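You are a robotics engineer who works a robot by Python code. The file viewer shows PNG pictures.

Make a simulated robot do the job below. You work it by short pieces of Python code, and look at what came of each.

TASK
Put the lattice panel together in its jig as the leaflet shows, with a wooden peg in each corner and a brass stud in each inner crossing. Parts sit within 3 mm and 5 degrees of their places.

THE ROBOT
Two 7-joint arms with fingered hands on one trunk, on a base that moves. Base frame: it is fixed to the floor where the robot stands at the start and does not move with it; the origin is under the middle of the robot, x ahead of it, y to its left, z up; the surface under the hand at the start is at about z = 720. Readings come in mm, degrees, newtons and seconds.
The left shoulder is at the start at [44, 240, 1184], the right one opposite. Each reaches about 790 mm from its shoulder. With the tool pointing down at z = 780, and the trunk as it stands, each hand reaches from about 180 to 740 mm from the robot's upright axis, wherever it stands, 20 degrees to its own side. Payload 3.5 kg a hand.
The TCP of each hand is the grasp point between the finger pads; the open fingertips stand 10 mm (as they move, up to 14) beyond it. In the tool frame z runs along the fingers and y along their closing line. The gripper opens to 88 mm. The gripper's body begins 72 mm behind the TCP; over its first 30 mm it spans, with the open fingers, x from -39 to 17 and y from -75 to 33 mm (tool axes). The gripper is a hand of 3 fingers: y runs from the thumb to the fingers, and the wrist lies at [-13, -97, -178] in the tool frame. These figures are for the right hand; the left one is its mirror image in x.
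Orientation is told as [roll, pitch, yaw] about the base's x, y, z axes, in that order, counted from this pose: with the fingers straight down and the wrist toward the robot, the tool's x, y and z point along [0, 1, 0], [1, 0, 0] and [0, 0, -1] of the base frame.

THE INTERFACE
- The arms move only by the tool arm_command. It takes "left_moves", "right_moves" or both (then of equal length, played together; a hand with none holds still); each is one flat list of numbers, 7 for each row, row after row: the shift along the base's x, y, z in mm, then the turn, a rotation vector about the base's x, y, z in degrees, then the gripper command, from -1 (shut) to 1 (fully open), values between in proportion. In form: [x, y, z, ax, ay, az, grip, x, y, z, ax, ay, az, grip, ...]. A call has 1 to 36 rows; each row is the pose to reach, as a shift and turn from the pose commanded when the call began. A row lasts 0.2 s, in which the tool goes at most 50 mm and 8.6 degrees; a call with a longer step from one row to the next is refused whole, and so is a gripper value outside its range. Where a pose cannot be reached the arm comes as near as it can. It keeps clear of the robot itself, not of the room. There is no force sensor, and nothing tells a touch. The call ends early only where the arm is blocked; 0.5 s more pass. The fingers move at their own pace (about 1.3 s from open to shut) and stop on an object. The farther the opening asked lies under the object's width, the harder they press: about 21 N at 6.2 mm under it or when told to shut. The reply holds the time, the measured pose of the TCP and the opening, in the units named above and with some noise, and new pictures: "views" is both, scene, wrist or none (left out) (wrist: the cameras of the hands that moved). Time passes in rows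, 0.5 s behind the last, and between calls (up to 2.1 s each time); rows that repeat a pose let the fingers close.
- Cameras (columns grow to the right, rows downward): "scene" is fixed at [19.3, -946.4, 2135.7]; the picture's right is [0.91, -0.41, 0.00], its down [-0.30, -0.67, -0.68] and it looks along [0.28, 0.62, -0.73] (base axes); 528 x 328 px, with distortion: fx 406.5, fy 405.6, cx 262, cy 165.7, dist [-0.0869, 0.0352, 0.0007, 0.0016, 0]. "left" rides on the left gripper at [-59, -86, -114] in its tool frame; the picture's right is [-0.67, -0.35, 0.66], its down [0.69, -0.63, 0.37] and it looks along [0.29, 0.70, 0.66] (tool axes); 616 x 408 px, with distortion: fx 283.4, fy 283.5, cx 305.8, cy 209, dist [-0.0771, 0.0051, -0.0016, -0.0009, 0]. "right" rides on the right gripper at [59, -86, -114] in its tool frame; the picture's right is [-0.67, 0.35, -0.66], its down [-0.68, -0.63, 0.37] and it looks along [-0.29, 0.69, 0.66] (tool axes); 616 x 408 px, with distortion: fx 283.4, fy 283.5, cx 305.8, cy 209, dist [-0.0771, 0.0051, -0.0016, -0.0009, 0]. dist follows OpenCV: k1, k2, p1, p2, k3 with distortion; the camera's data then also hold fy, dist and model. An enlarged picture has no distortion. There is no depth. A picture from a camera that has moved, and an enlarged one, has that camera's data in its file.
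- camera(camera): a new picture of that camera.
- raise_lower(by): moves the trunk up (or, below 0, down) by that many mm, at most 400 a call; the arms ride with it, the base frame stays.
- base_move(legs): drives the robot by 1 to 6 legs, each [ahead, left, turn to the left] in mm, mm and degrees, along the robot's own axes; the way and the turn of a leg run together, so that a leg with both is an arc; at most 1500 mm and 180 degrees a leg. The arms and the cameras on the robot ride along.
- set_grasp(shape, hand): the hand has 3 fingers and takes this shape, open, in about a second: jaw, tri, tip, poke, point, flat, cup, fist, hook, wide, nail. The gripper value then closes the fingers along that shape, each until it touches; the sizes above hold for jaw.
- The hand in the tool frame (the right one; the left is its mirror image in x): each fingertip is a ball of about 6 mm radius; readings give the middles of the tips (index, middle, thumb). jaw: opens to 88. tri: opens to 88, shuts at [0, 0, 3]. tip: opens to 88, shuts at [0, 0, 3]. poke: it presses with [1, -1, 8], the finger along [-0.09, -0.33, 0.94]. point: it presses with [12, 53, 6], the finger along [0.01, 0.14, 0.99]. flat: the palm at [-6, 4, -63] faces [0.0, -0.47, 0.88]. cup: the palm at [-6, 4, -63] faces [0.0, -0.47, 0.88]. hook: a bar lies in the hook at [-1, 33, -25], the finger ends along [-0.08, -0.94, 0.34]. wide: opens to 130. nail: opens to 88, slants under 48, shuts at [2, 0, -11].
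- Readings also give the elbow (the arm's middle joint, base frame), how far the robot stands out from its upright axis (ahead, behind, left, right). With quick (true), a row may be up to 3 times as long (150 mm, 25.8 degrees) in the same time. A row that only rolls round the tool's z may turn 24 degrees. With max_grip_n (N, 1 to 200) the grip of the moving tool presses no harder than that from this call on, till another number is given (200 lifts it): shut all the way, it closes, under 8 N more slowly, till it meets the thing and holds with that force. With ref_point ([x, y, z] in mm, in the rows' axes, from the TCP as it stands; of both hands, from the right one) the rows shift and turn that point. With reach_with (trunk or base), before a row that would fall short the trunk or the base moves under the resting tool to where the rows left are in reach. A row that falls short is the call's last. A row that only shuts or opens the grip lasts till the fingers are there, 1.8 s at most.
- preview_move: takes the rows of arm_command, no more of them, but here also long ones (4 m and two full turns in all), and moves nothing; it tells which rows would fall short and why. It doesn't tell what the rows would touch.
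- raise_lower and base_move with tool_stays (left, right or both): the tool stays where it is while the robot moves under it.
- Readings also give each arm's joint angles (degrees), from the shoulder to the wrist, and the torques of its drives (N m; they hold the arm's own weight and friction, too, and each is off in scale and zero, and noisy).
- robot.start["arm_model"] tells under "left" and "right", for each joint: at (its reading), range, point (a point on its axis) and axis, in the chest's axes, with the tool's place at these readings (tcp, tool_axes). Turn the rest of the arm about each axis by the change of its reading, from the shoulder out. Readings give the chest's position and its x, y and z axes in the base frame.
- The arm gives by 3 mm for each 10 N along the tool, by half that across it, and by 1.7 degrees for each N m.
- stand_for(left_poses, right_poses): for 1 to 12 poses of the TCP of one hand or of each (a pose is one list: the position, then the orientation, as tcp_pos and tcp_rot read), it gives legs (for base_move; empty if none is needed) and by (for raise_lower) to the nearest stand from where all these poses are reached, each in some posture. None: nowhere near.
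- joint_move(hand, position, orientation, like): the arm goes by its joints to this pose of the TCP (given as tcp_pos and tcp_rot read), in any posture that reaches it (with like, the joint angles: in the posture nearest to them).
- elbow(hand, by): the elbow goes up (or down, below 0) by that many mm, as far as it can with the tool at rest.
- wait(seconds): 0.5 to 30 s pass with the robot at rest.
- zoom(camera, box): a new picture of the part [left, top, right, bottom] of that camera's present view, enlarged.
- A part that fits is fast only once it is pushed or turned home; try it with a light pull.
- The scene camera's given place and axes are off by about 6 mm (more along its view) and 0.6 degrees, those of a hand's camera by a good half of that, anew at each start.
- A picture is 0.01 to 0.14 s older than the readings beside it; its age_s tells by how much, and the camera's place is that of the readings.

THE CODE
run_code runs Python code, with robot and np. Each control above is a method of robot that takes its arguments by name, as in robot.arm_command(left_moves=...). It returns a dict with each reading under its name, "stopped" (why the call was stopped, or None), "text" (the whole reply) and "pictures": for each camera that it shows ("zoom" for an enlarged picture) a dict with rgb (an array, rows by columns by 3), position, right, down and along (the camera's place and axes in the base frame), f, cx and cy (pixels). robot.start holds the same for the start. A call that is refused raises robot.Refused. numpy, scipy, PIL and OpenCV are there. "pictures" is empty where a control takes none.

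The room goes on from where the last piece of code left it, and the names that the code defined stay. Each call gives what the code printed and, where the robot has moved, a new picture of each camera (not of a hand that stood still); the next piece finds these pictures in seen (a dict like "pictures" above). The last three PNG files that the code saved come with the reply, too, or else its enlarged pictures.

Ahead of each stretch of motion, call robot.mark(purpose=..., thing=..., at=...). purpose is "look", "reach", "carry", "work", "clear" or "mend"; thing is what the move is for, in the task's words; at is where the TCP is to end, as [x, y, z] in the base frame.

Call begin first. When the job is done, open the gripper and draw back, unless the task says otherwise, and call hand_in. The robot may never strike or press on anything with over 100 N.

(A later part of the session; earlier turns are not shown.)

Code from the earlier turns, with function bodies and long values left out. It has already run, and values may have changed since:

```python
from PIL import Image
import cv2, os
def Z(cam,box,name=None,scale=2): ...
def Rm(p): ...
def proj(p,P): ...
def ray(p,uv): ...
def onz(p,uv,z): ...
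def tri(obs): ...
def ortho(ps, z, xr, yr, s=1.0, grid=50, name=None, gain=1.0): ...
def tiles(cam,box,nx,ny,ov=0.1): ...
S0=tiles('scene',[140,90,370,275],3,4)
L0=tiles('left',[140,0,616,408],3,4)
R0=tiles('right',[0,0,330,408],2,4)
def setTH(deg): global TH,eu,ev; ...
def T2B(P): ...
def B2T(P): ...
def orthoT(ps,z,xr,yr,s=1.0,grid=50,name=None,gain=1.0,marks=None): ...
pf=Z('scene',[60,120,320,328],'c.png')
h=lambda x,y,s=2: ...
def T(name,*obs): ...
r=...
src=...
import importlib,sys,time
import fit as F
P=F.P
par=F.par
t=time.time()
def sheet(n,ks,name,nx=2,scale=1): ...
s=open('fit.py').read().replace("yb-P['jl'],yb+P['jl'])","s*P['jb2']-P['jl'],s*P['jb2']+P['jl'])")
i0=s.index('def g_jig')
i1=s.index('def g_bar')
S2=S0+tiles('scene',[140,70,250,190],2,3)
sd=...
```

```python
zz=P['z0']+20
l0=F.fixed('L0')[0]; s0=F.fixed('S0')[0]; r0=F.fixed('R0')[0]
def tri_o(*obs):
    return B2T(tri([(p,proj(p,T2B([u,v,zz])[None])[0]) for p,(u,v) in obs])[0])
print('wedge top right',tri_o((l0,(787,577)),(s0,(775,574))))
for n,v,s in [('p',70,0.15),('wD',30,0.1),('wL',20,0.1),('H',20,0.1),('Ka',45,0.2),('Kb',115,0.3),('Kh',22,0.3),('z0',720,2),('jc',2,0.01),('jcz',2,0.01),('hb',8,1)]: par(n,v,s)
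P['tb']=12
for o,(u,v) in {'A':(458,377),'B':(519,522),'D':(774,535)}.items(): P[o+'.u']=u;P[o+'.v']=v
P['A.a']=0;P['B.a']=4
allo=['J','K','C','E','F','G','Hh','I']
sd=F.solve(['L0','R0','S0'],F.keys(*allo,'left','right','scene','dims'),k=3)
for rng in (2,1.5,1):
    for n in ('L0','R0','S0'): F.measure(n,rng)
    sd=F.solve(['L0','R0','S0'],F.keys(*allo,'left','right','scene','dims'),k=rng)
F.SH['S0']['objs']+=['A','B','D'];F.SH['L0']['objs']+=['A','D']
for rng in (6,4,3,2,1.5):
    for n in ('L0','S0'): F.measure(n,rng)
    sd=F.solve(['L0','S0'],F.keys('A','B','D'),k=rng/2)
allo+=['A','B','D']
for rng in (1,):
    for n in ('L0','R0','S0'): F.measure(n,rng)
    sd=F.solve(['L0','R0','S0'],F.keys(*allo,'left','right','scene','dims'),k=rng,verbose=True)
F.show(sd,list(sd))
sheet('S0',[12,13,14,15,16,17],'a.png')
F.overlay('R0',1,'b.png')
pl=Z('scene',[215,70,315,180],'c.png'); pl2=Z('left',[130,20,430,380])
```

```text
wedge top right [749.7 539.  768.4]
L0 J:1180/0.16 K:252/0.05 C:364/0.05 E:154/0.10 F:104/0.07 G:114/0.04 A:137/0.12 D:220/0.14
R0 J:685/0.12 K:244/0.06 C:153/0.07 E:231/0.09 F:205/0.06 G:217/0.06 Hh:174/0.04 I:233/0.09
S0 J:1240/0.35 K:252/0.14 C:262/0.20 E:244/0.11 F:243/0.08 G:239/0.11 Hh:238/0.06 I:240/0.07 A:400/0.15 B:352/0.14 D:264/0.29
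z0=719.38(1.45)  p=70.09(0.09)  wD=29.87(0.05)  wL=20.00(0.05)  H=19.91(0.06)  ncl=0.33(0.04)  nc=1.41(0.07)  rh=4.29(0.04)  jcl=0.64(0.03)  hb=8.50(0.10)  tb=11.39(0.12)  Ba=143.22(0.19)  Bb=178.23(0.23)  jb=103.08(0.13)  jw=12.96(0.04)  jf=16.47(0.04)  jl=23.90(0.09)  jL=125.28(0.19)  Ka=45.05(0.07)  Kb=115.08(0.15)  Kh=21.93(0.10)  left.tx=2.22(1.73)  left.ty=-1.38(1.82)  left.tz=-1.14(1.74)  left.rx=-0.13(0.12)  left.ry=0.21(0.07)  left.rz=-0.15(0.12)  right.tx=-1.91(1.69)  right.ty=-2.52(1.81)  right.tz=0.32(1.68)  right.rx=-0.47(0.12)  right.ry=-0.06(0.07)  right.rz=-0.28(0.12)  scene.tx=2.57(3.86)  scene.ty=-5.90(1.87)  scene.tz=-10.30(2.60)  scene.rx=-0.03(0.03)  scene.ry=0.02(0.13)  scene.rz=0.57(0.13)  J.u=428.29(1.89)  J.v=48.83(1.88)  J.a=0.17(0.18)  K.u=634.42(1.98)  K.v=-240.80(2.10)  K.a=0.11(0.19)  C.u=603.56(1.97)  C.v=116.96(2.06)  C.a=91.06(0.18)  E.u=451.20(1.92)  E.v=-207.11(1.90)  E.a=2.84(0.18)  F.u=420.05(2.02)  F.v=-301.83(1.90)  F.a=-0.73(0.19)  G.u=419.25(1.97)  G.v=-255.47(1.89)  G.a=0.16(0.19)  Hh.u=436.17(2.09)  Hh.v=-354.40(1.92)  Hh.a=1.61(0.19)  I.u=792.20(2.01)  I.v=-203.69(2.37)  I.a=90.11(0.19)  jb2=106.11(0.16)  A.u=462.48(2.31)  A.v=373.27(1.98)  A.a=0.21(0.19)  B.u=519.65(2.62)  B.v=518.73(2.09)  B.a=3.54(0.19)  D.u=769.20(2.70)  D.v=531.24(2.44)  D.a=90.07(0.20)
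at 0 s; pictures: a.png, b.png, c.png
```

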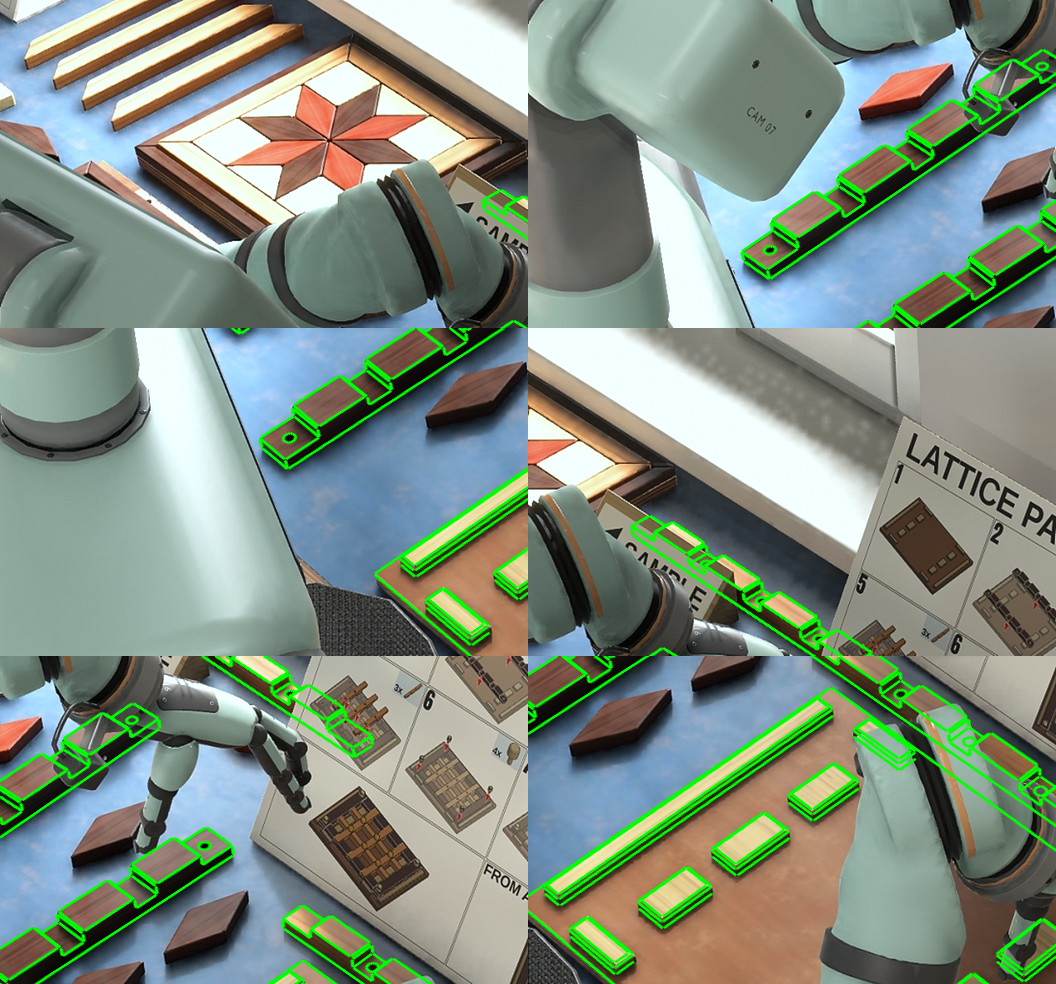

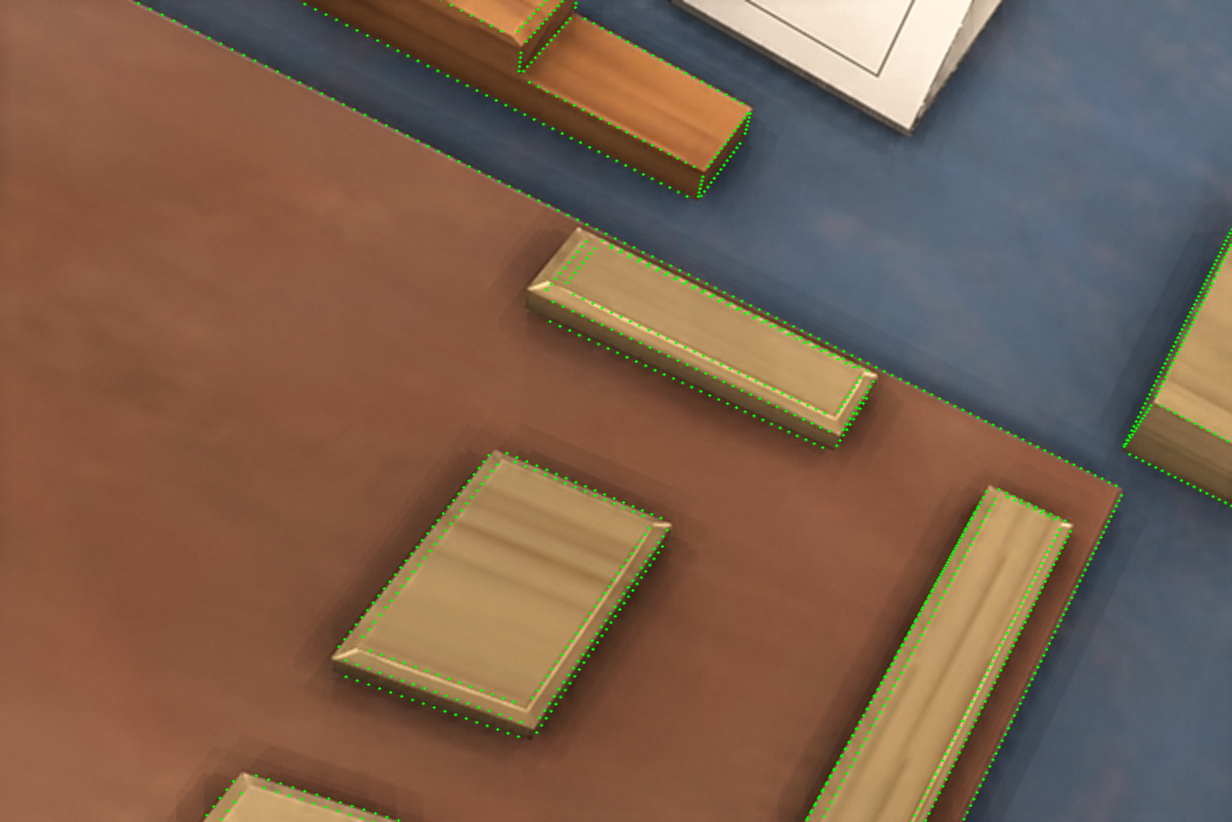

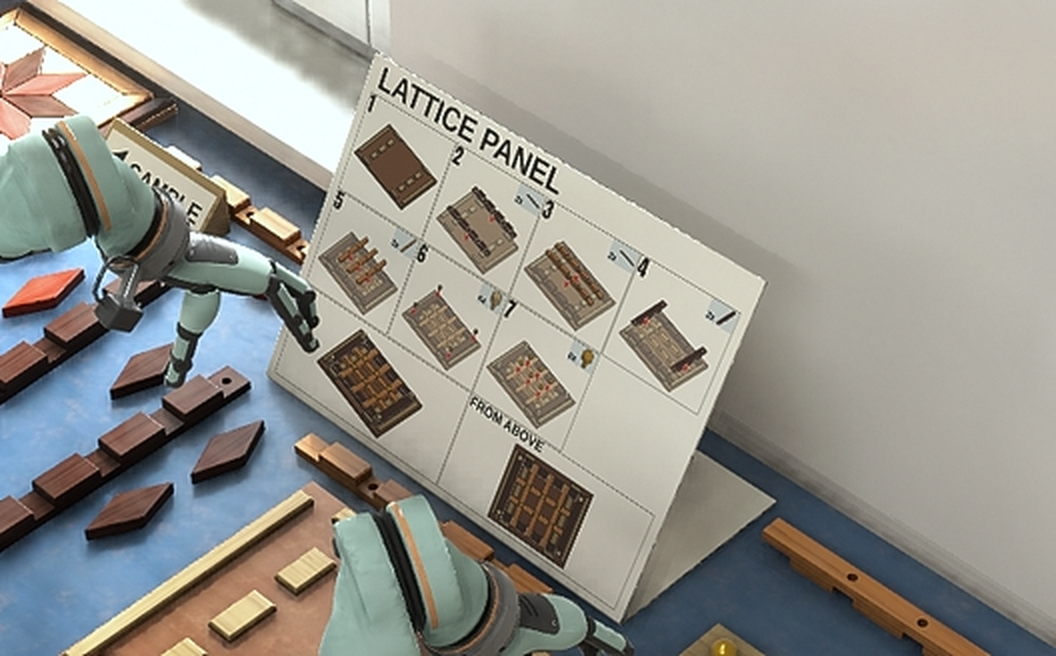

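```python
fs=lambda p:F.fixpic(p,'scene'); fl=lambda p:F.fixpic(p,'left'); fr=lambda p:F.fixpic(p,'right')
l_=fl(robot.start['pictures']['left'])
print('leaf top right',B2T(tri([(fs(pl),h(766,281)),(l_,(257,38))])[0]))
print('leaf bot right',B2T(onz(fs(pl),h(625,620),720)),'bot left',B2T(onz(fs(pl),h(268,376),720)),'base back',B2T(onz(fs(pl),h(775,502),722)))
ortho([fs(pf)],850,(-400,400),(-400,400),1.2,name='a.png',gain=1.6)
Ju,Jv=428.3,48.8
poses={'A':('left',[462+22,373,733],-69),'B':('left',[500,517,733],-69),'far rail':('left',[Ju+105,Jv,745],21),'near rail':('left',[Ju-105,Jv,745],21),'C':('left',[603,117,733],21),'D':('left',[769,503,733],21),
'E':('right',[451,-207,733],111),'Hh':('right',[436,-354,733],111),'I':('right',[792,-204,733],21),'sr left':('right',[Ju,Jv+140,745],111),'sr right':('right',[Ju,Jv-140,745],111),'peg':('right',[657,-333,755],21),'pegFL':('right',[Ju+105,Jv+140,765],21),'pegNL':('right',[Ju-105,Jv+140,765],21),'pegNR':('right',[Ju-105,Jv-140,765],21)}
for k,(hand,p_,yaw) in poses.items():
    r=robot.stand_for(**{hand+'_poses':[list(T2B(p_))+[0,0,yaw]]})
    print(k,r['text'])
```

```text
leaf top right [786.8 -60.5 984.1]
leaf bot right [645.7 -58.4 720. ] bot left [638.8 360.7 720. ] base back [827.8 -59.8 722. ]
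A legs: []
by: -100.0
B legs: [[0.0, 75.0, 0.0]]
by: -200.0
far rail legs: []
by: 0.0
near rail legs: []
by: 0.0
C legs: []
by: 0.0
D legs: [[0.0, 150.0, 0.0]]
by: -200.0
E legs: []
by: -200.0
Hh legs: []
by: -200.0
I legs: [[75.0, 0.0, 0.0], [0.0, 0.0, 30.0]]
by: -200.0
sr left legs: [[0.0, 150.0, 0.0]]
by: -100.0
sr right legs: []
by: -100.0
peg legs: [[75.0, 0.0, 0.0]]
by: -200.0
pegFL legs: [[0.0, 150.0, 0.0]]
by: -200.0
pegNL legs: [[-75.0, 150.0, 0.0]]
by: 0.0
pegNR legs: []
by: 0.0
at 0 s; pictures: scene, a.png
```

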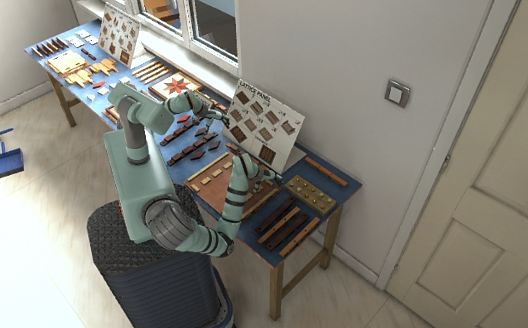

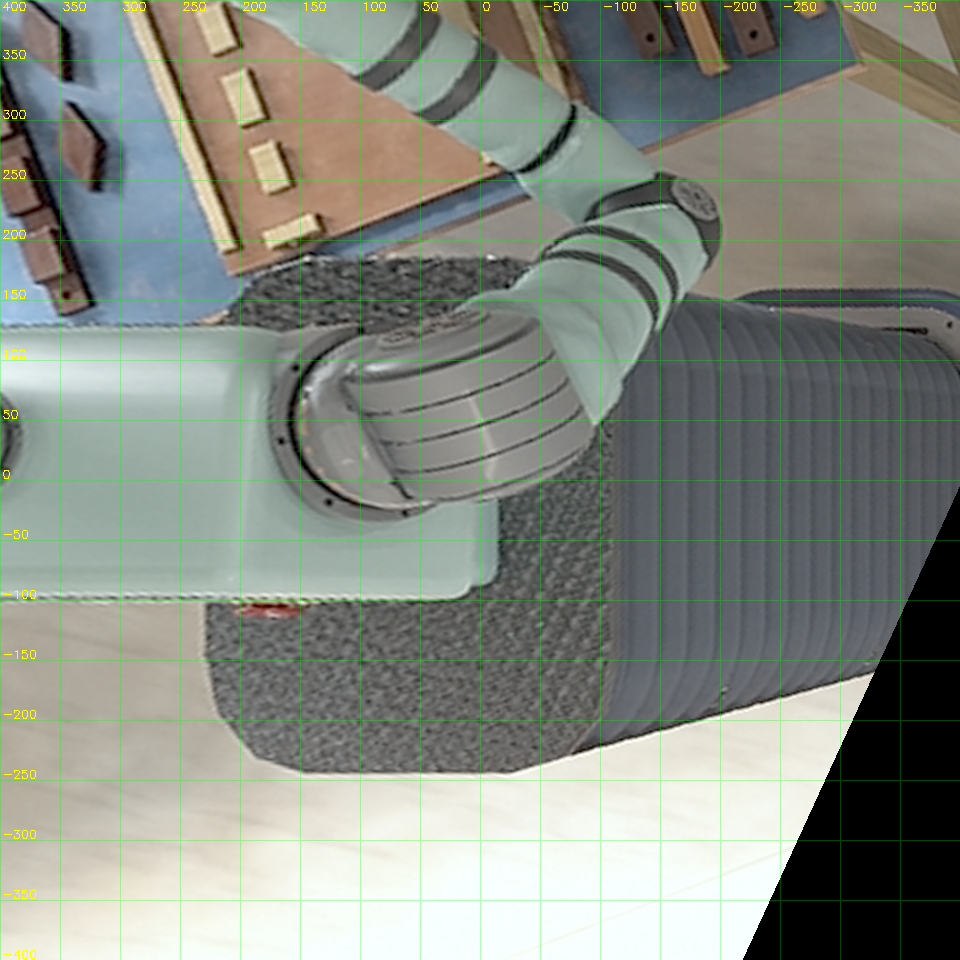

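```python
from scipy.spatial.transform import Rotation as Rot
from scipy.optimize import least_squares
AM=robot.start['arm_model']
R0tool=np.array([[0,1,0],[1,0,0],[0,0,-1.]]).T
def Rtool(rpy): return Rot.from_euler('xyz',rpy,degrees=True).as_matrix()@R0tool
def rpy_of(R): return Rot.from_matrix(R@R0tool.T).as_euler('xyz',degrees=True)
def rod(a,t):
    a=a/np.linalg.norm(a); K=np.array([[0,-a[2],a[1]],[a[2],0,-a[0]],[-a[1],a[0],0]]); return np.eye(3)+np.sin(t)*K+(1-np.cos(t))*K@K
def fk(hand,q):
    m=AM[hand]; R=np.eye(3); t=np.zeros(3); pts=[];axs=[]
    for i in range(7):
        p_=np.array(m['point'][i]); a=np.array(m['axis'][i]); pts.append(R@p_+t); axs.append(R@a)
        Q=rod(a,np.radians(q[i]-m['at'][i])); t=t+R@(p_-Q@p_); R=R@Q
    return R@np.array(m['tcp'])+t,R@np.array(m['tool_axes']).T,np.array(pts),np.array(axs)
def chest(stand):
    u,v,hd,dz=stand; Rz=Rot.from_euler('z',hd+21,degrees=True).as_matrix()
    return T2B([u,v,0])+Rz@[5,2,1185.6+dz], Rz@Rot.from_euler('y',5.8,degrees=True).as_matrix()
def ik(hand,stand,pos,R,q0,elz=None,it=60):
    c,Rc=chest(stand); pt=Rc.T@(pos-c); Rt=Rc.T@R; q=np.array(q0,float); lim=np.array(AM[hand]['range']); mid=lim.mean(1); hw=(lim[:,1]-lim[:,0])/2
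    for _ in range(it):
        p_,R_,pts,axs=fk(hand,q)
        e=np.r_[pt-p_,200*Rot.from_matrix(Rt@R_.T).as_rotvec()]
        J=np.r_[np.cross(axs,p_-pts).T,200*axs.T]*np.pi/180
        Jp=J.T@np.linalg.inv(J@J.T+0.05*np.eye(6)); x=(q-mid)/hw
        dq=Jp@e; dq+= (np.eye(7)-Jp@J)@(-12*x**5)
        dq*=min(1,12/np.abs(dq).max()); q=np.clip(q+dq,lim[:,0],lim[:,1])
    p_,R_,pts,axs=fk(hand,q); err=np.linalg.norm(np.r_[pt-p_,200*Rot.from_matrix(Rt@R_.T).as_rotvec()])
    return q,err,B2T(c+Rc@pts[3]),Rc@pts[5]+c,pts[5]
def study(stand,names):
    print('stand',stand)
    for k in names:
        hand,p_,yaw=poses[k]
        q,err,el,wr,wc=ik(hand,stand,T2B(p_),Rtool([0,0,yaw]),AM[hand]['at'])
        print('  %-10s err %5.1f'%(k,err),q.round(0),'elbow',el.round(0),'wrist(chest)',wc.round(0))
LN=['A','B','far rail','near rail','C','D']
study((0,0,-21,-100),LN)
study((25,120,-25,-120),LN)
study((25,60,-35,-150),LN)
poses['pegNL']=('right',[Ju-105,Jv+140,765],70);poses['pegFL']=('right',[Ju+105,Jv+140,765],70);poses['pegNR']=('right',[Ju-105,Jv-140,765],70);poses['peg']=('right',[657,-333,755],60)
RN=['E','Hh','I','sr left','sr right','peg','pegFL','pegNL','pegNR']
study((25,0,25,-120),RN)
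study((25,-60,25,-120),RN)
study((25,0,0,-120),RN)
```

```text
stand (0, 0, -21, -100)
  A          err   0.1 [  -5.   58.   18.   80.  129. -107.  -55.] elbow [210. 456. 929.] wrist(chest) [ 306.  615. -145.]
  B          err   0.1 [  18.   62.   30.   28.  120. -134.  -75.] elbow [299. 429. 964.] wrist(chest) [ 270.  755. -148.]
  far rail   err   0.1 [  22.   30.  -22.  113.   42. -111.   90.] elbow [286. 290. 836.] wrist(chest) [ 395.  212. -124.]
  near rail  err   0.1 [ -14.    5.  -33.  142.    6. -116.   76.] elbow [ 51. 248. 792.] wrist(chest) [ 200.  136. -144.]
  C          err   0.0 [ 22.  37. -14. 101.  43. -94.  74.] elbow [298. 320. 857.] wrist(chest) [ 436.  300. -131.]
  D          err  46.3 [ 46.  54.  22.  16.  57. -51. -22.] elbow [385. 347. 986.] wrist(chest) [ 426.  671. -132.]
stand (25, 120, -25, -120)
  A          err   0.1 [-14.  56.  17. 107. 120. -94. -39.] elbow [228. 571. 905.] wrist(chest) [ 289.  514. -126.]
  B          err   0.1 [ -16.   59.   28.   82.  134. -110.  -56.] elbow [227. 583. 926.] wrist(chest) [ 243.  652. -131.]
  far rail   err   0.1 [  29.   13.  -24.  108.   35. -126.   98.] elbow [319. 293. 800.] wrist(chest) [ 405.  119. -102.]
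  near rail  err 106.9 [ 102.   19. -115.  131.   91. -110.  172.] elbow [ 442.  151. 1099.] wrist(chest) [ 220.   32. -118.]
  C          err   0.1 [  30.   30.  -23.  103.   43. -111.   92.] elbow [362. 366. 833.] wrist(chest) [ 440.  210. -111.]
  D          err   0.0 [ 31.  49.  22.  49.  55. -70.   8.] elbow [391. 455. 907.] wrist(chest) [ 428.  630. -112.]
stand (25, 60, -35, -150)
  A          err   0.1 [ -33.   49.   43.  104.  132. -107.  -43.] elbow [212. 503. 893.] wrist(chest) [ 158.  604. -109.]
  B          err   0.2 [ -32.   57.   48.   71.  144. -123.  -60.] elbow [244. 513. 924.] wrist(chest) [  89.  731. -116.]
  far rail   err   0.3 [  20.   42.  -21.  128.   63. -136.  122.] elbow [391. 325. 817.] wrist(chest) [341. 235. -79.]
  near rail  err 153.5 [ 108.   29. -124.  144.   91. -110.  172.] elbow [ 460.   53. 1114.] wrist(chest) [211. 101. -97.]
  C          err   0.1 [  12.   50.   -9.  120.   56. -112.   99.] elbow [382. 379. 841.] wrist(chest) [360. 331. -89.]
  D          err   0.0 [ 17.  57.  45.  46.  62. -75.  -2.] elbow [408. 403. 895.] wrist(chest) [275. 742. -98.]
stand (25, 0, 25, -120)
  E          err   0.0 [-16.  56.  13. 117. 113. -87. -32.] elbow [ 218. -452.  905.] wrist(chest) [ 278. -463. -127.]
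  Hh         err   0.1 [ -29.   52.   32.  102.  130. -103.  -50.] elbow [ 162. -468.  921.] wrist(chest) [ 203. -590. -135.]
  I          err   0.0 [ 39.  42.   0.  58.  46. -72.  37.] elbow [ 414. -276.  898.] wrist(chest) [ 524. -482. -102.]
  sr left    err   0.0 [ 45.  28. -45. 102.  74. -81.  20.] elbow [ 403. -187.  865.] wrist(chest) [ 423.  -95. -100.]
  sr right   err   0.0 [ -1.  56.  -7. 128.  97. -81. -10.] elbow [ 276. -421.  889.] wrist(chest) [ 305. -348. -112.]
  peg        err   0.0 [  8.  50.  26.  80.  92. -89. -11.] elbow [ 307. -395.  880.] wrist(chest) [ 348. -607.  -98.]
  pegFL      err   0.0 [ 49.  25. -41.  94.  56. -89.  58.] elbow [ 414. -165.  880.] wrist(chest) [462. -97. -76.]
  pegNL      err   0.1 [  34.   10.  -54.  121.   47. -123.   88.] elbow [ 321. -140.  805.] wrist(chest) [273.  -8. -96.]
  pegNR      err 122.8 [-26.  46. -12. 144.  48. -89.  46.] elbow [ 146. -437.  874.] wrist(chest) [ 182. -297. -170.]
stand (25, -60, 25, -120)
  E          err   0.0 [ -8.  56.   2. 121. 105. -82. -23.] elbow [ 251. -497.  896.] wrist(chest) [ 304. -408. -125.]
  Hh         err   0.1 [-26.  52.  26. 111. 124. -96. -43.] elbow [ 171. -524.  913.] wrist(chest) [ 228. -535. -132.]
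  I          err   0.0 [ 43.  38.  -5.  58.  43. -74.  45.] elbow [ 423. -308.  899.] wrist(chest) [ 549. -427. -100.]
  sr left    err   0.0 [ 53.  20. -50.  90.  72. -77.  20.] elbow [ 410. -191.  882.] wrist(chest) [448. -40. -98.]
  sr right   err   0.0 [ 11.  52. -18. 127.  90. -82.   1.] elbow [ 315. -441.  871.] wrist(chest) [ 331. -294. -110.]
  peg        err   0.0 [ 10.  49.  19.  87.  87. -86.  -1.] elbow [ 312. -447.  875.] wrist(chest) [ 373. -552.  -96.]
  pegFL      err   0.0 [ 58.  19. -46.  81.  54. -84.  59.] elbow [ 419. -171.  902.] wrist(chest) [487. -42. -74.]
  pegNL      err   0.1 [  50.    9.  -61.  108.   52. -115.   97.] elbow [ 367. -148.  855.] wrist(chest) [298.  46. -93.]
  pegNR      err  86.4 [  -9.   33.  -27.  144.   46. -109.   56.] elbow [ 187. -419.  806.] wrist(chest) [ 212. -214. -153.]
stand (25, 0, 0, -120)
  E          err   0.0 [ 30.  49. -26. 100. 113. -92. -30.] elbow [ 214. -444.  887.] wrist(chest) [ 447. -306. -110.]
  Hh         err   0.1 [  20.   59.  -13.   90.  128. -102.  -47.] elbow [ 164. -487.  914.] wrist(chest) [ 432. -453. -112.]
  I          err  34.0 [ 78.  14. -38.   7.  56. -41.  21.] elbow [ 380. -215.  996.] wrist(chest) [ 636. -216.  -94.]
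  sr left    err   0.0 [ 67.   5. -63.  73.  85. -67.   1.] elbow [ 344. -179.  923.] wrist(chest) [ 423.   90. -100.]
  sr right   err   0.0 [ 37.  41. -38. 108. 100. -87. -12.] elbow [ 252. -400.  876.] wrist(chest) [ 423. -190. -100.]
  peg        err   0.0 [ 49.  35.  -3.  54.  82. -85. -20.] elbow [ 305. -372.  911.] wrist(chest) [ 570. -406.  -75.]
  pegFL      err   0.0 [ 76.   2. -66.  60.  66. -64.  43.] elbow [ 356. -152.  963.] wrist(chest) [459. 105. -77.]
  pegNL      err   0.0 [ 65.   3. -76. 103.  56. -96.  88.] elbow [ 333. -171.  909.] wrist(chest) [251. 105. -98.]
  pegNR      err   0.1 [ 17.  40. -38. 143.  62. -99.  49.] elbow [ 158. -412.  829.] wrist(chest) [ 251. -175.  -98.]
at 0 s; pictures: none, as the robot has not moved
```

```python
from scipy.spatial.transform import Slerp
ST=dict(robot.start); GR={'left':1.0,'right':1.0}; LOG=[]
def upd(r):
    global ST
    if 'left_tcp_pos' in r: ST=r; LOG.append({k:v for k,v in r.items() if k!='pictures'})
    if r.get('stopped'): print('STOPPED:',r['stopped'])
    return r
def cur(hand): return np.array(ST[hand+'_tcp_pos'],float),Rtool(ST[hand+'_tcp_rot'])
def stat(*hands):
    for hd in hands or ('left','right'):
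        print(hd,'T',B2T(cur(hd)[0]),'rot',ST[hd+'_tcp_rot'],'w',ST[hd+'_gripper_width'],'tips',ST[hd+'_fingertips'],'q',ST[hd+'_joint angles'],'elbow',B2T(np.array(ST[hd+'_elbow'])),'tq',ST[hd+'_joint torques'])
    print('t',ST['time'],'chest',ST['chest position'],'base',ST['robot x, y, heading'])
gw=lambda w:float(np.clip(w/44-1,-1,1))
def W(p,R=None,g=None,r=25,v=None):
    # waypoint in table axes; R: yaw (base) or matrix; r corner radius; v speed on the way to it (mm/row)
    if R is not None and np.isscalar(R): R=Rtool([0,0,R])
    return dict(p=T2B(p),R=R,g=g,r=r,v=v)
def plan(hand,wps,vmax=42,wmax=7.5,acc=0.45):
    p0,R0_=cur(hand); pts=[p0]; Rs=[R0_]; gs=[GR[hand]]; 
    for w in wps: pts.append(w['p']); Rs.append(Rs[-1] if w['R'] is None else w['R']); gs.append(gs[-1] if w['g'] is None else w['g'])
    n=len(wps); pts=np.array(pts); sl=Slerp(np.arange(n+1),Rot.from_matrix(Rs))
    L=np.linalg.norm(np.diff(pts,axis=0),axis=1)+1e-6
    t=np.linspace(0,n,n*200+1); X=np.stack([np.interp(t,np.arange(n+1),pts[:,i]) for i in range(3)],1)
    for k in range(1,n):
        r=min(wps[k-1]['r'],L[k-1]*0.5,L[k]*0.5)
        if r<0.5: continue
        a,b=k-r/L[k-1],k+r/L[k]; A_=pts[k]+(pts[k-1]-pts[k])*r/L[k-1]; B_=pts[k]+(pts[k+1]-pts[k])*r/L[k]
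        m=(t>a)&(t<b); s=np.where(t[m]<k,0.5*(t[m]-a)/(k-a),0.5+0.5*(t[m]-k)/(b-k))[:,None]
        X[m]=(1-s)**2*A_+2*s*(1-s)*pts[k]+s*s*B_
    Q=sl(t); dth=np.degrees((Q[1:]*Q[:-1].inv()).magnitude()); dp=np.linalg.norm(np.diff(X,axis=0),axis=1)
    vv=np.array([wps[min(int(a),n-1)]['v'] or vmax for a in t[:-1]],float)
    ds=np.maximum(np.maximum(dp/vmax,dth/wmax),1e-7); lim=np.minimum(1,vv/vmax*ds/(dp/vmax+1e-9))
    sp=np.r_[0.02,np.minimum(lim[:-1],lim[1:]),0.02]
    for i in range(1,len(sp)): sp[i]=min(sp[i],np.sqrt(sp[i-1]**2+2*acc*ds[i-1]))
    for i in range(len(sp)-2,-1,-1): sp[i]=min(sp[i],np.sqrt(sp[i+1]**2+2*acc*0.7*ds[i]))
    T_=np.r_[0,np.cumsum(ds/(0.5*(sp[1:]+sp[:-1])))]; N=max(1,int(np.ceil(T_[-1])))
    tt=np.clip(np.interp(np.arange(1,N+1)*T_[-1]/N,T_,t),0,n)
    Xs=np.stack([np.interp(tt,t,X[:,i]) for i in range(3)],1); rv=(sl(tt)*Rot.from_matrix(R0_).inv()).as_rotvec(degrees=True)
    return np.c_[Xs-p0,rv,np.interp(tt,np.arange(n+1),gs)]
def run(left=None,right=None,check=True,dry=False,**kw):
    rows={k:np.asarray(v,float) for k,v in (('left',left),('right',right)) if v is not None}
    N=max(len(v) for v in rows.values())
    rows={k:np.r_[v,np.repeat(v[-1:],N-len(v),0)] for k,v in rows.items()}
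    args={k+'_moves':[round(float(x),3) for x in v.ravel()] for k,v in rows.items()}
    if check or dry:
        pv=robot.preview_move(**args)
        if dry: print(N,'rows',pv['text']); return pv
        if not okprev(pv): print('PREVIEW:',pv['text']); raise RuntimeError('preview')
    r=upd(robot.arm_command(**args,**kw))
    for k,v in rows.items(): GR[k]=float(v[-1,6])
    return r
robot.mark(purpose='reach',thing='first dark long rail',at=[float(x) for x in T2B([440,373,740])])
r=upd(robot.raise_lower(by=-125)); print(r['text']); stat()
rl=plan('left',[W([440,373,800],-69,gw(46))])
pv=run(left=rl,dry=True); print({k:v for k,v in pv.items() if k!='pictures'})
```

```text
time: 2.1
left_tcp_pos: [384.2, 297.1, 813.9]
left_tcp_rot: [-0.1, 9.2, 0.1]
left_gripper_width: 87.8
left_shape: jaw
left_fingertips: [[-5.0, 48.8, 1.2], [9.1, 49.9, 2.5], [-0.1, -50.3, 1.0]]
left_joint angles: [12.9, 72.8, 0.2, 144.3, 87.4, -104.8, 87.3]
left_joint torques: [4.31, 7.67, 3.97, 1.23, -0.24, 0.04, -0.06]
left_elbow: [135.0, 525.5, 951.3]
right_tcp_pos: [447.3, -35.7, 822.6]
right_tcp_rot: [-0.2, 0.1, 0.0]
right_gripper_width: 87.3
right_shape: jaw
right_fingertips: [[6.0, 49.1, 2.2], [-9.3, 50.1, 2.6], [-0.5, -49.9, 0.6]]
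right_joint angles: [39.8, -2.6, -28.2, 126.9, 58.5, -164.3, 104.2]
right_joint torques: [7.62, -2.92, 0.94, 2.29, -0.15, -0.15, 0.07]
right_elbow: [235.8, -187.6, 777.8]
trunk travel left (down, up): [-137.0, 317.0]
robot x, y, heading: [-2.2, -1.1, 0.2]
stands out: [511.0, 236.0, 600.0, 305.0]
chest position: [52.4, 1.8, 1053.8]
chest axes: [[0.9649, -0.0004, -0.2627], [0.0, 1.0, -0.0015], [0.2627, 0.0014, 0.9649]]
the left hand was carried 14.0 mm aside
left T [465.2 139.7 813.9] rot [-0.1, 9.2, 0.1] w 87.8 tips [[-5.0, 48.8, 1.2], [9.1, 49.9, 2.5], [-0.1, -50.3, 1.0]] q [12.9, 72.8, 0.2, 144.3, 87.4, -104.8, 87.3] elbow [314.4 442.2 951.3] tq [4.31, 7.67, 3.97, 1.23, -0.24, 0.04, -0.06]
right T [ 404.8 -193.6  822.6] rot [-0.2, 0.1, 0.0] w 87.3 tips [[6.0, 49.1, 2.2], [-9.3, 50.1, 2.6], [-0.5, -49.9, 0.6]] q [39.8, -2.6, -28.2, 126.9, 58.5, -164.3, 104.2] elbow [ 152.9 -259.6  777.8] tq [7.62, -2.92, 0.94, 2.29, -0.15, -0.15, 0.07]
t 2.1 chest [52.4, 1.8, 1053.8] base [-2.2, -1.1, 0.2]
12 rows every row is in reach
left fingertips at the last pose, as now bent (base frame): [[289.0, 457.0, 798.0], [303.0, 461.0, 797.0], [259.0, 551.0, 799.0]]
{'stopped': None, 'text': 'every row is in reach\nleft fingertips at the last pose, as now bent (base frame): [[289.0, 457.0, 798.0], [303.0, 461.0, 797.0], [259.0, 551.0, 799.0]]', 'every row is in reach': '', 'left fingertips at the last pose, as now bent (base frame)': [[289.0, 457.0, 798.0], [303.0, 461.0, 797.0], [259.0, 551.0, 799.0]]}
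at 2 s; pictures: scene, right, left
```

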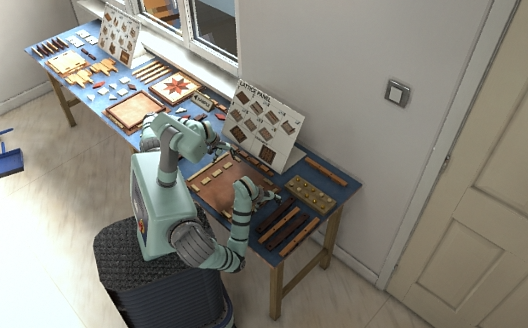

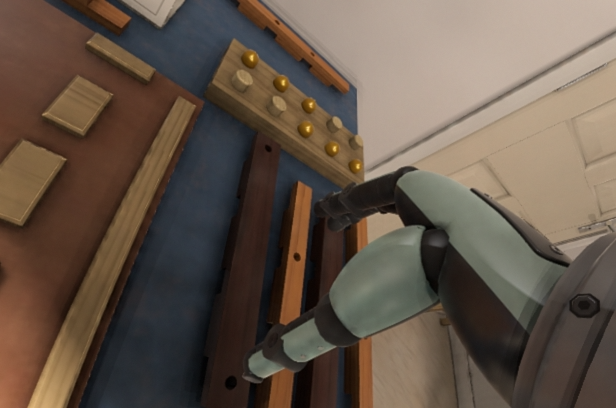

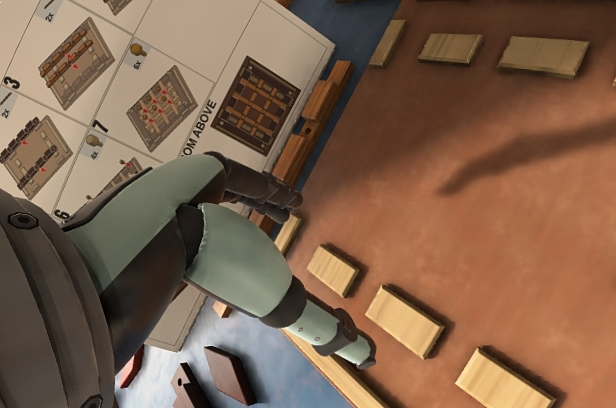

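```python
okprev=lambda pv:pv['text'].startswith('every row is in reach')
def segd(x,a,b):
    t=np.clip(((x-a)@(b-a))/((b-a)@(b-a)),0,1); return np.linalg.norm(x-a-t[:,None]*(b-a),axis=1),t
from matplotlib.path import Path as MP
```

```text
Traceback (most recent call last):
  File "code15", line 5, in <module>
    from matplotlib.path import Path as MP
ModuleNotFoundError: No module named 'matplotlib'
at 2 s; pictures: none, as the robot has not moved
```

```python
def handmask(hand,pic):
    p0,R_=cur(hand); tips=np.array(ST[hand+'_fingertips'])@R_.T+p0; tp=proj(pic,tips)
    if hand=='right': tp[:,0]=616-tp[:,0]
    poly=np.array([(-200,100),(0,160),(60,205),(140,160),(215,145),(235,160),(230,205),(200,300),(170,310),(120,375),(115,600),(-200,600)],np.float32)
    k1,k2,p1,p2,k3=pic['dist']
    def m(x,X,o):
        if len(x)==0: return np.zeros(0,bool)
        r2=(x**2).sum(1); q=x*(1+k1*r2+k2*r2**2)[:,None]*pic['f']+[pic['cx'],pic['cy']]
        if hand=='right': q[:,0]=616-q[:,0]
        out=np.array([cv2.pointPolygonTest(poly,(float(a),float(b)),False)>0 for a,b in q])
        for a,b,ra,rb in [((215,180),tp[0],32,16),((215,180),tp[1],32,16),((215,245),tp[2],52,18)]:
            d,t=segd(q,np.array(a,float),b); out|=d<ra+(rb-ra)*t
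        return out
    return m
def shot(name,cam,objs,tile=150,maxn=14,sig=(0.4,0.1),stand=None,extra_pts=None):
    pic=robot.camera(camera=cam)['pictures'][cam]
    masks=[handmask(cam,pic)] if cam!='scene' else []
    F.addshot(name,cam,[pic],objs,sig=sig if cam!='scene' else (0.001,0.001),masks=masks,stand=stand)
    x=np.concatenate([d['x'] for d in F.samples(name,5).values()])
    k1,k2=pic['dist'][:2]; r2=(x**2).sum(1); q=x*(1+k1*r2+k2*r2**2)[:,None]*pic['f']+[pic['cx'],pic['cy']]
    Hm,Wm=pic['rgb'].shape[:2]; q=q[(q[:,0]>3)&(q[:,0]<Wm-3)&(q[:,1]>3)&(q[:,1]<Hm-3)]
    tw,th=tile,int(tile*Hm/Wm); pics=[]
    cand=np.array([(a,b) for a in np.linspace(0,Wm-tw,24).astype(int) for b in np.linspace(0,Hm-th,20).astype(int)])
    while len(q)>8 and len(pics)<maxn:
        ins=(q[None,:,0]>cand[:,0:1]+2)&(q[None,:,0]<cand[:,0:1]+tw-2)&(q[None,:,1]>cand[:,1:2]+2)&(q[None,:,1]<cand[:,1:2]+th-2)
        k=ins.sum(1).argmax()
        if ins[k].sum()<6: break
        a,b=cand[k]; pics.append(robot.zoom(camera=cam,box=[int(a),int(b),int(a+tw),int(b+th)])['pictures']['zoom']); q=q[~ins[k]]
    F.SH[name]['pics']=pics; F.SH[name]['full']=pic; F.SH[name]['st']={k:v for k,v in ST.items() if k!='pictures'}
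    return name
def align(name,free=(),rngs=(4,2.5,1.5,1),loose=(2,0.4),verbose=True):
    ks=F.keys(name); old={k:F.PR[k] for k in ks}
    if loose:
        for k in ks: F.PR[k]=(0,loose[0] if '.t' in k else loose[1])
    for rng in rngs:
        F.measure(name,rng); sd=F.solve([name],ks+list(free),k=max(1,rng),it=3,verbose=verbose and rng==rngs[-1],extra=False)
    F.PR.update(old); return sd
SHOTS=['L0','R0','S0']
def bundle(objs=None,dims=True,showk=('left','right','J'),it=3):
    objs=sorted({o for n in SHOTS for o in F.SH[n]['obs']})
    st=sorted({F.SH[n]['stand'] for n in SHOTS if F.SH[n]['stand']})
    sd=F.solve(SHOTS,F.keys(*objs,'left','right','scene',*SHOTS,*st)+(F.keys('dims') if dims else ['z0']),k=1.2,it=it)
    for k in showk: F.show(sd,F.keys(k))
    return sd
t=time.time()
shot('L1','left',['J','C','A']); shot('R1','right',['J','K','C','E','F','G','I']); print(time.time()-t,[len(F.SH[n]['pics']) for n in('L1','R1')])
P['tb']=12;P['hb']=7.3
for n in ('L1','R1'): align(n); SHOTS.append(n)
sd=bundle(showk=('left','right','J','dims','L0','L1','R0','R1')); print(time.time()-t)
sheet('L1',range(6),'a.png')
for p_ in ([Ju-105,Jv-24,751],[Ju-105,Jv+24,751],[Ju+105,Jv+24,751]):
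    p0,R_=cur('left'); print(robot.preview_move(left_moves=list(T2B(p_)-p0)+list(Rot.from_matrix(Rtool([0,0,21])@R_.T).as_rotvec(degrees=True))+[0])['text'])
```

```text
24.00631856918335 [9, 13]
L1 J:683/0.21 C:177/0.04 A:78/0.13
R1 J:579/0.07 K:183/0.03 C:47/0.04 E:216/0.07 F:48/0.11 G:121/0.03 I:204/0.06
left.tx=1.54(1.70)  left.ty=-1.42(1.74)  left.tz=-2.16(1.57)  left.rx=-0.09(0.12)  left.ry=0.28(0.08)  left.rz=-0.12(0.13)
right.tx=-1.51(1.65)  right.ty=-2.67(1.75)  right.tz=-0.58(1.57)  right.rx=-0.45(0.13)  right.ry=-0.13(0.09)  right.rz=-0.25(0.13)
J.u=427.37(1.74)  J.v=49.21(1.85)  J.a=0.12(0.18)
z0=720.00(1.35)  p=70.13(0.08)  wD=29.87(0.04)  wL=19.97(0.04)  H=19.92(0.05)  ncl=0.36(0.04)  nc=1.41(0.06)  rh=4.30(0.03)  jcl=0.66(0.02)  hb=7.73(0.06)  tb=11.90(0.09)  Ba=142.96(0.17)  Bb=178.25(0.21)  jb=103.11(0.12)  jw=12.98(0.02)  jf=16.48(0.03)  jl=23.99(0.07)  jL=125.48(0.18)  Ka=45.06(0.07)  Kb=115.07(0.14)  Kh=21.93(0.08)  jb2=106.12(0.14)
L0.tx=0.28(0.31)  L0.ty=0.27(0.31)  L0.tz=-0.16(0.32)  L0.rx=-0.03(0.06)  L0.ry=-0.03(0.06)  L0.rz=0.01(0.06)
L1.tx=-0.25(0.31)  L1.ty=-0.30(0.31)  L1.tz=0.12(0.31)  L1.rx=0.04(0.06)  L1.ry=0.07(0.06)  L1.rz=-0.03(0.06)
R0.tx=-0.02(0.29)  R0.ty=0.39(0.29)  R0.tz=-0.35(0.29)  R0.rx=-0.09(0.06)  R0.ry=0.05(0.06)  R0.rz=-0.01(0.06)
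R1.tx=-0.01(0.29)  R1.ty=-0.44(0.29)  R1.tz=0.34(0.29)  R1.rx=0.11(0.06)  R1.ry=-0.08(0.06)  R1.rz=-0.00(0.06)
26.91904354095459
left hand would fall short: row 1 (row 1: joint 4 at its end (1 is at the shoulder); short by 192.0 mm and 23.0 degrees; the last pose is in reach with the trunk moved by 50.0 mm; with reach_with the robot looks for a place from which the rows are in reach)
left fingertips at the last pose, as now bent (base frame): [[340.0, 150.0, 749.0], [336.0, 164.0, 748.0], [246.0, 120.0, 750.0]]
left hand would fall short: row 1 (row 1: joint 4 at its end (1 is at the shoulder); short by 168.0 mm and 23.0 degrees; the last pose is in reach with the trunk moved by 100.0 mm; with reach_with the robot looks for a place from which the rows are in reach)
left fingertips at the last pose, as now bent (base frame): [[323.0, 195.0, 749.0], [319.0, 209.0, 748.0], [228.0, 165.0, 750.0]]
every row is in reach
left fingertips at the last pose, as now bent (base frame): [[519.0, 271.0, 749.0], [515.0, 284.0, 748.0], [424.0, 240.0, 750.0]]
at 2 s; pictures: scene, a.png
```

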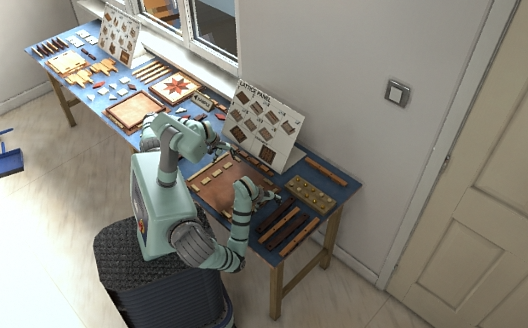

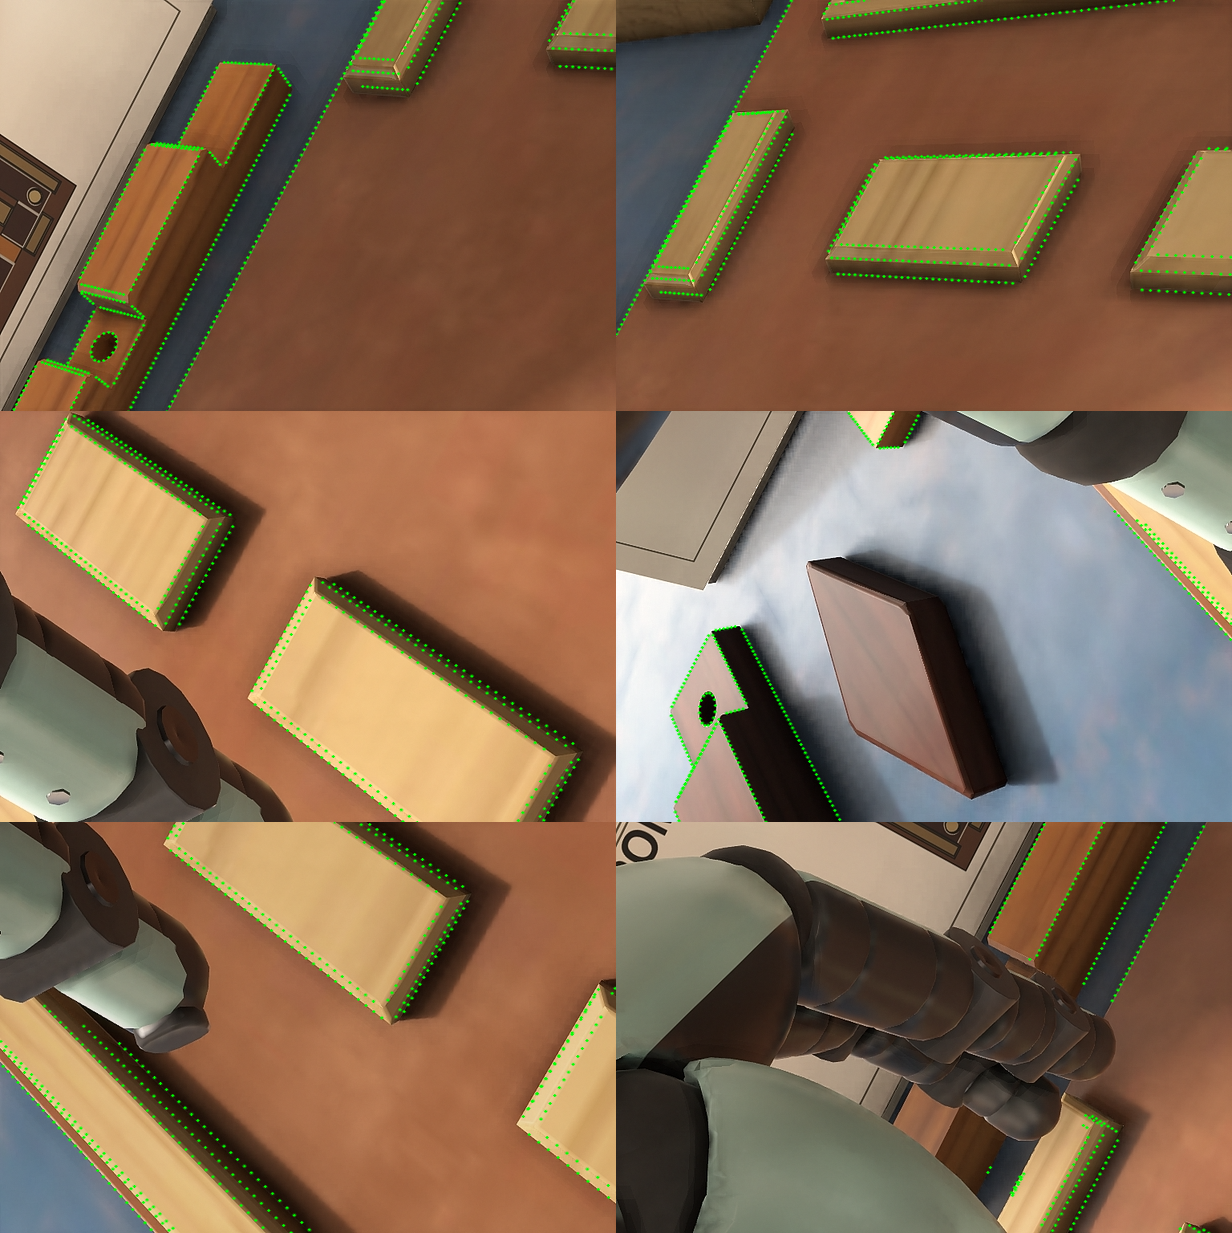

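```python
par('jl',25,0.1); par('jb2',105,0.1)
def oT(n,local):
    R_,t_=F.opose(P,n); return B2T(R_@np.array(local,float)+t_)
gp=oT('B',[-25,0,0]); print(gp)
robot.mark(purpose='reach',thing='first dark long rail',at=[float(x) for x in T2B([gp[0],gp[1],739])])
r=run(left=plan('left',[W([gp[0],gp[1]-60,815],-55,gw(50),r=50),W([gp[0],gp[1],778],-69+P['B.a'],gw(46))]))
stat('left')
shot('L2','left',['J','C','A','B'],tile=200); align('L2',F.keys('B')); SHOTS.append('L2')
sd=bundle(showk=('left','J','A','B','L2')); print(P['z0'])
sheet('L2',range(min(6,len(F.SH['L2']['pics']))),'a.png')
```

```text
[494.4 517.8 720. ]
left T [493.5 516.  777.6] rot [0.0, 0.0, -65.9] w 45.4 tips [[-4.6, 28.5, 2.5], [9.7, 29.0, 2.5], [-0.2, -29.5, 2.0]] q [-5.6, 68.0, 41.1, 58.2, 149.2, -135.6, -54.3] elbow [249.9 468.9 948.6] tq [0.18, 14.43, 3.99, 2.48, 0.36, 0.17, 0.01]
t 5.8 chest [51.3, 1.0, 1052.8] base [-2.2, -1.1, 0.2]
L2 J:913/0.31 C:213/0.07 A:284/0.14 B:316/0.06
left.tx=0.98(1.01)  left.ty=-0.21(1.06)  left.tz=-1.45(1.03)  left.rx=-0.06(0.10)  left.ry=0.29(0.07)  left.rz=-0.12(0.10)
J.u=427.59(0.74)  J.v=50.68(0.86)  J.a=0.09(0.13)
A.u=462.33(0.56)  A.v=375.12(0.78)  A.a=0.08(0.13)
B.u=519.58(0.72)  B.v=520.39(0.70)  B.a=3.50(0.13)
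L2.tx=0.60(0.34)  L2.ty=0.27(0.38)  L2.tz=0.69(0.33)  L2.rx=0.06(0.06)  L2.ry=-0.03(0.06)  L2.rz=-0.07(0.05)
720.2372113610966
at 6 s; pictures: scene, left, a.png
```

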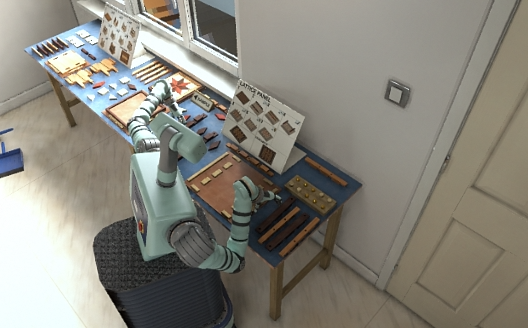

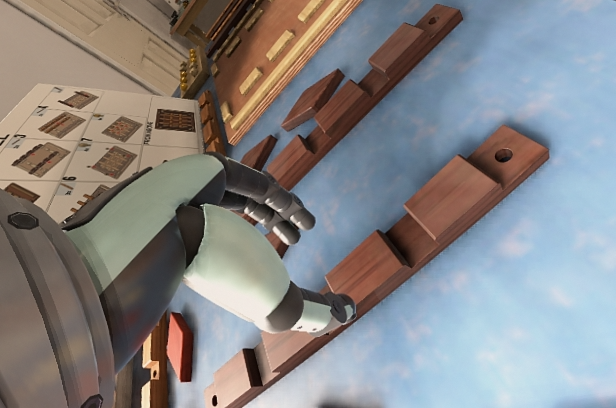

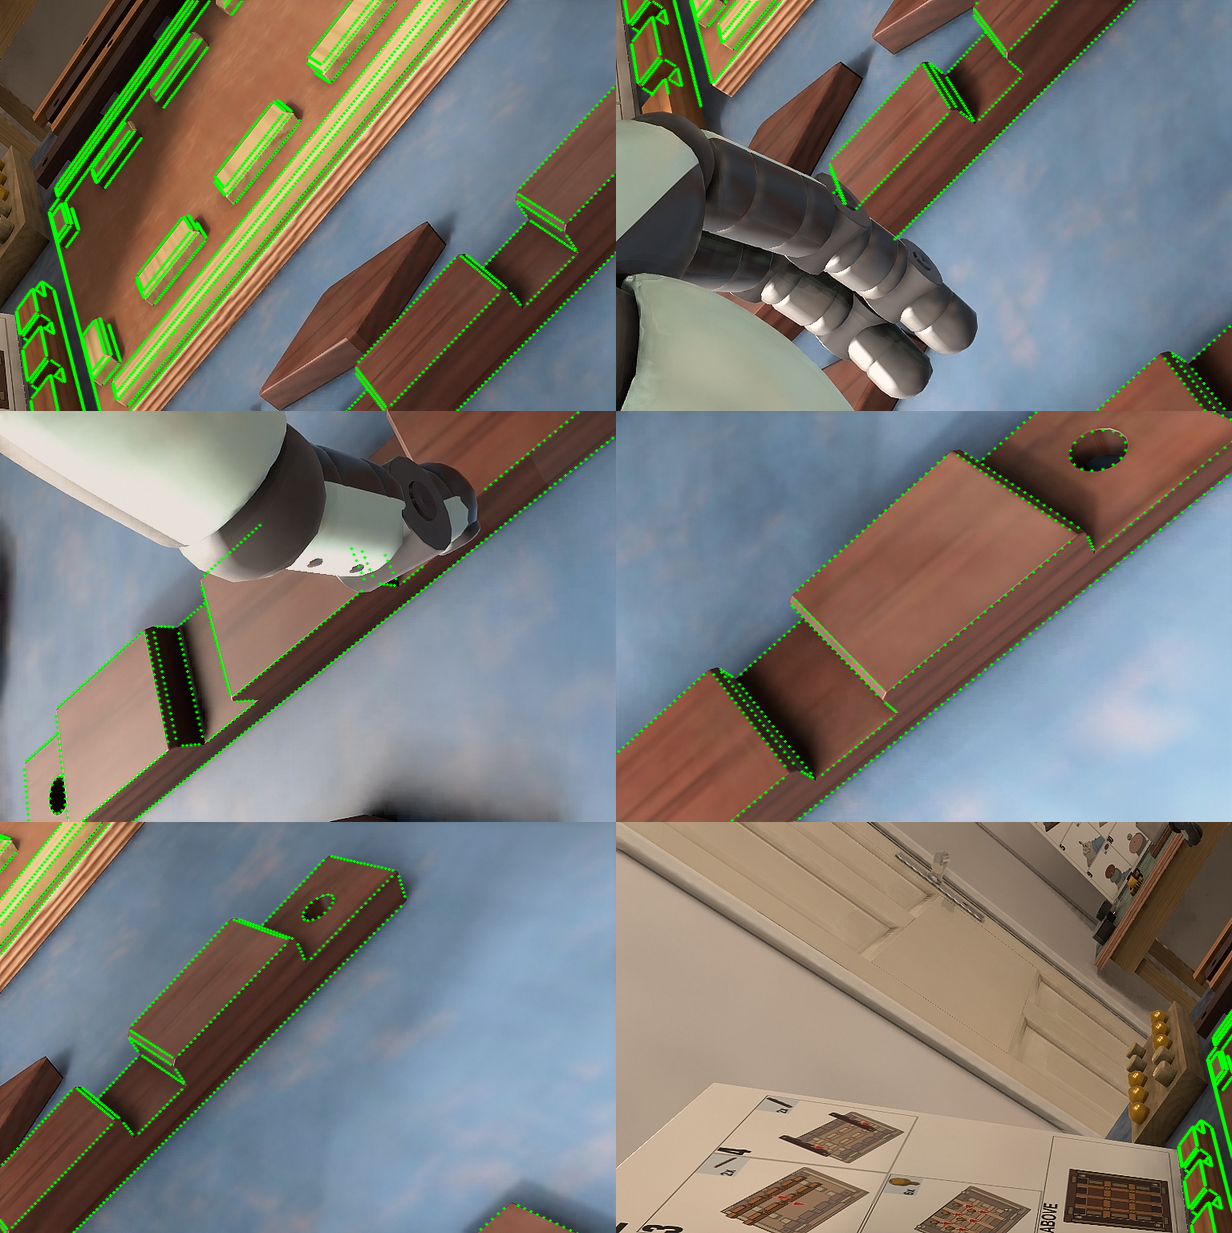

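```python
def hold(hand,g,n=1): return np.tile([0,0,0,0,0,0,g],(n,1)).astype(float)
def then_grip(rows,g,n=1):
    last=rows[-1].copy(); a=last.copy(); a[6]=g
    return np.r_[rows,[last],np.tile(a,(n,1))]
gp=oT('B',[-25,0,13.5]); print(gp)
rows=plan('left',[W(gp+[0,0,18],-69+P['B.a'],r=8),W(gp,v=10)])
r=run(left=then_grip(rows,gw(20)))
stat('left')
```

```text
[494.6 518.9 733.7]
left T [494.5 520.  732.9] rot [-0.2, 0.0, -65.4] w 24.2 tips [[-4.8, 17.3, 3.5], [8.7, 19.8, 3.1], [0.0, -17.6, 2.4]] q [0.0, 64.0, 39.1, 52.7, 140.9, -133.8, -60.6] elbow [258.6 458.4 923.1] tq [0.96, 15.08, 3.62, 2.73, 0.33, 0.08, -0.01]
t 8.3 chest [51.5, 1.0, 1052.8] base [-2.2, -1.1, 0.2]
at 8 s; pictures: scene, left
```

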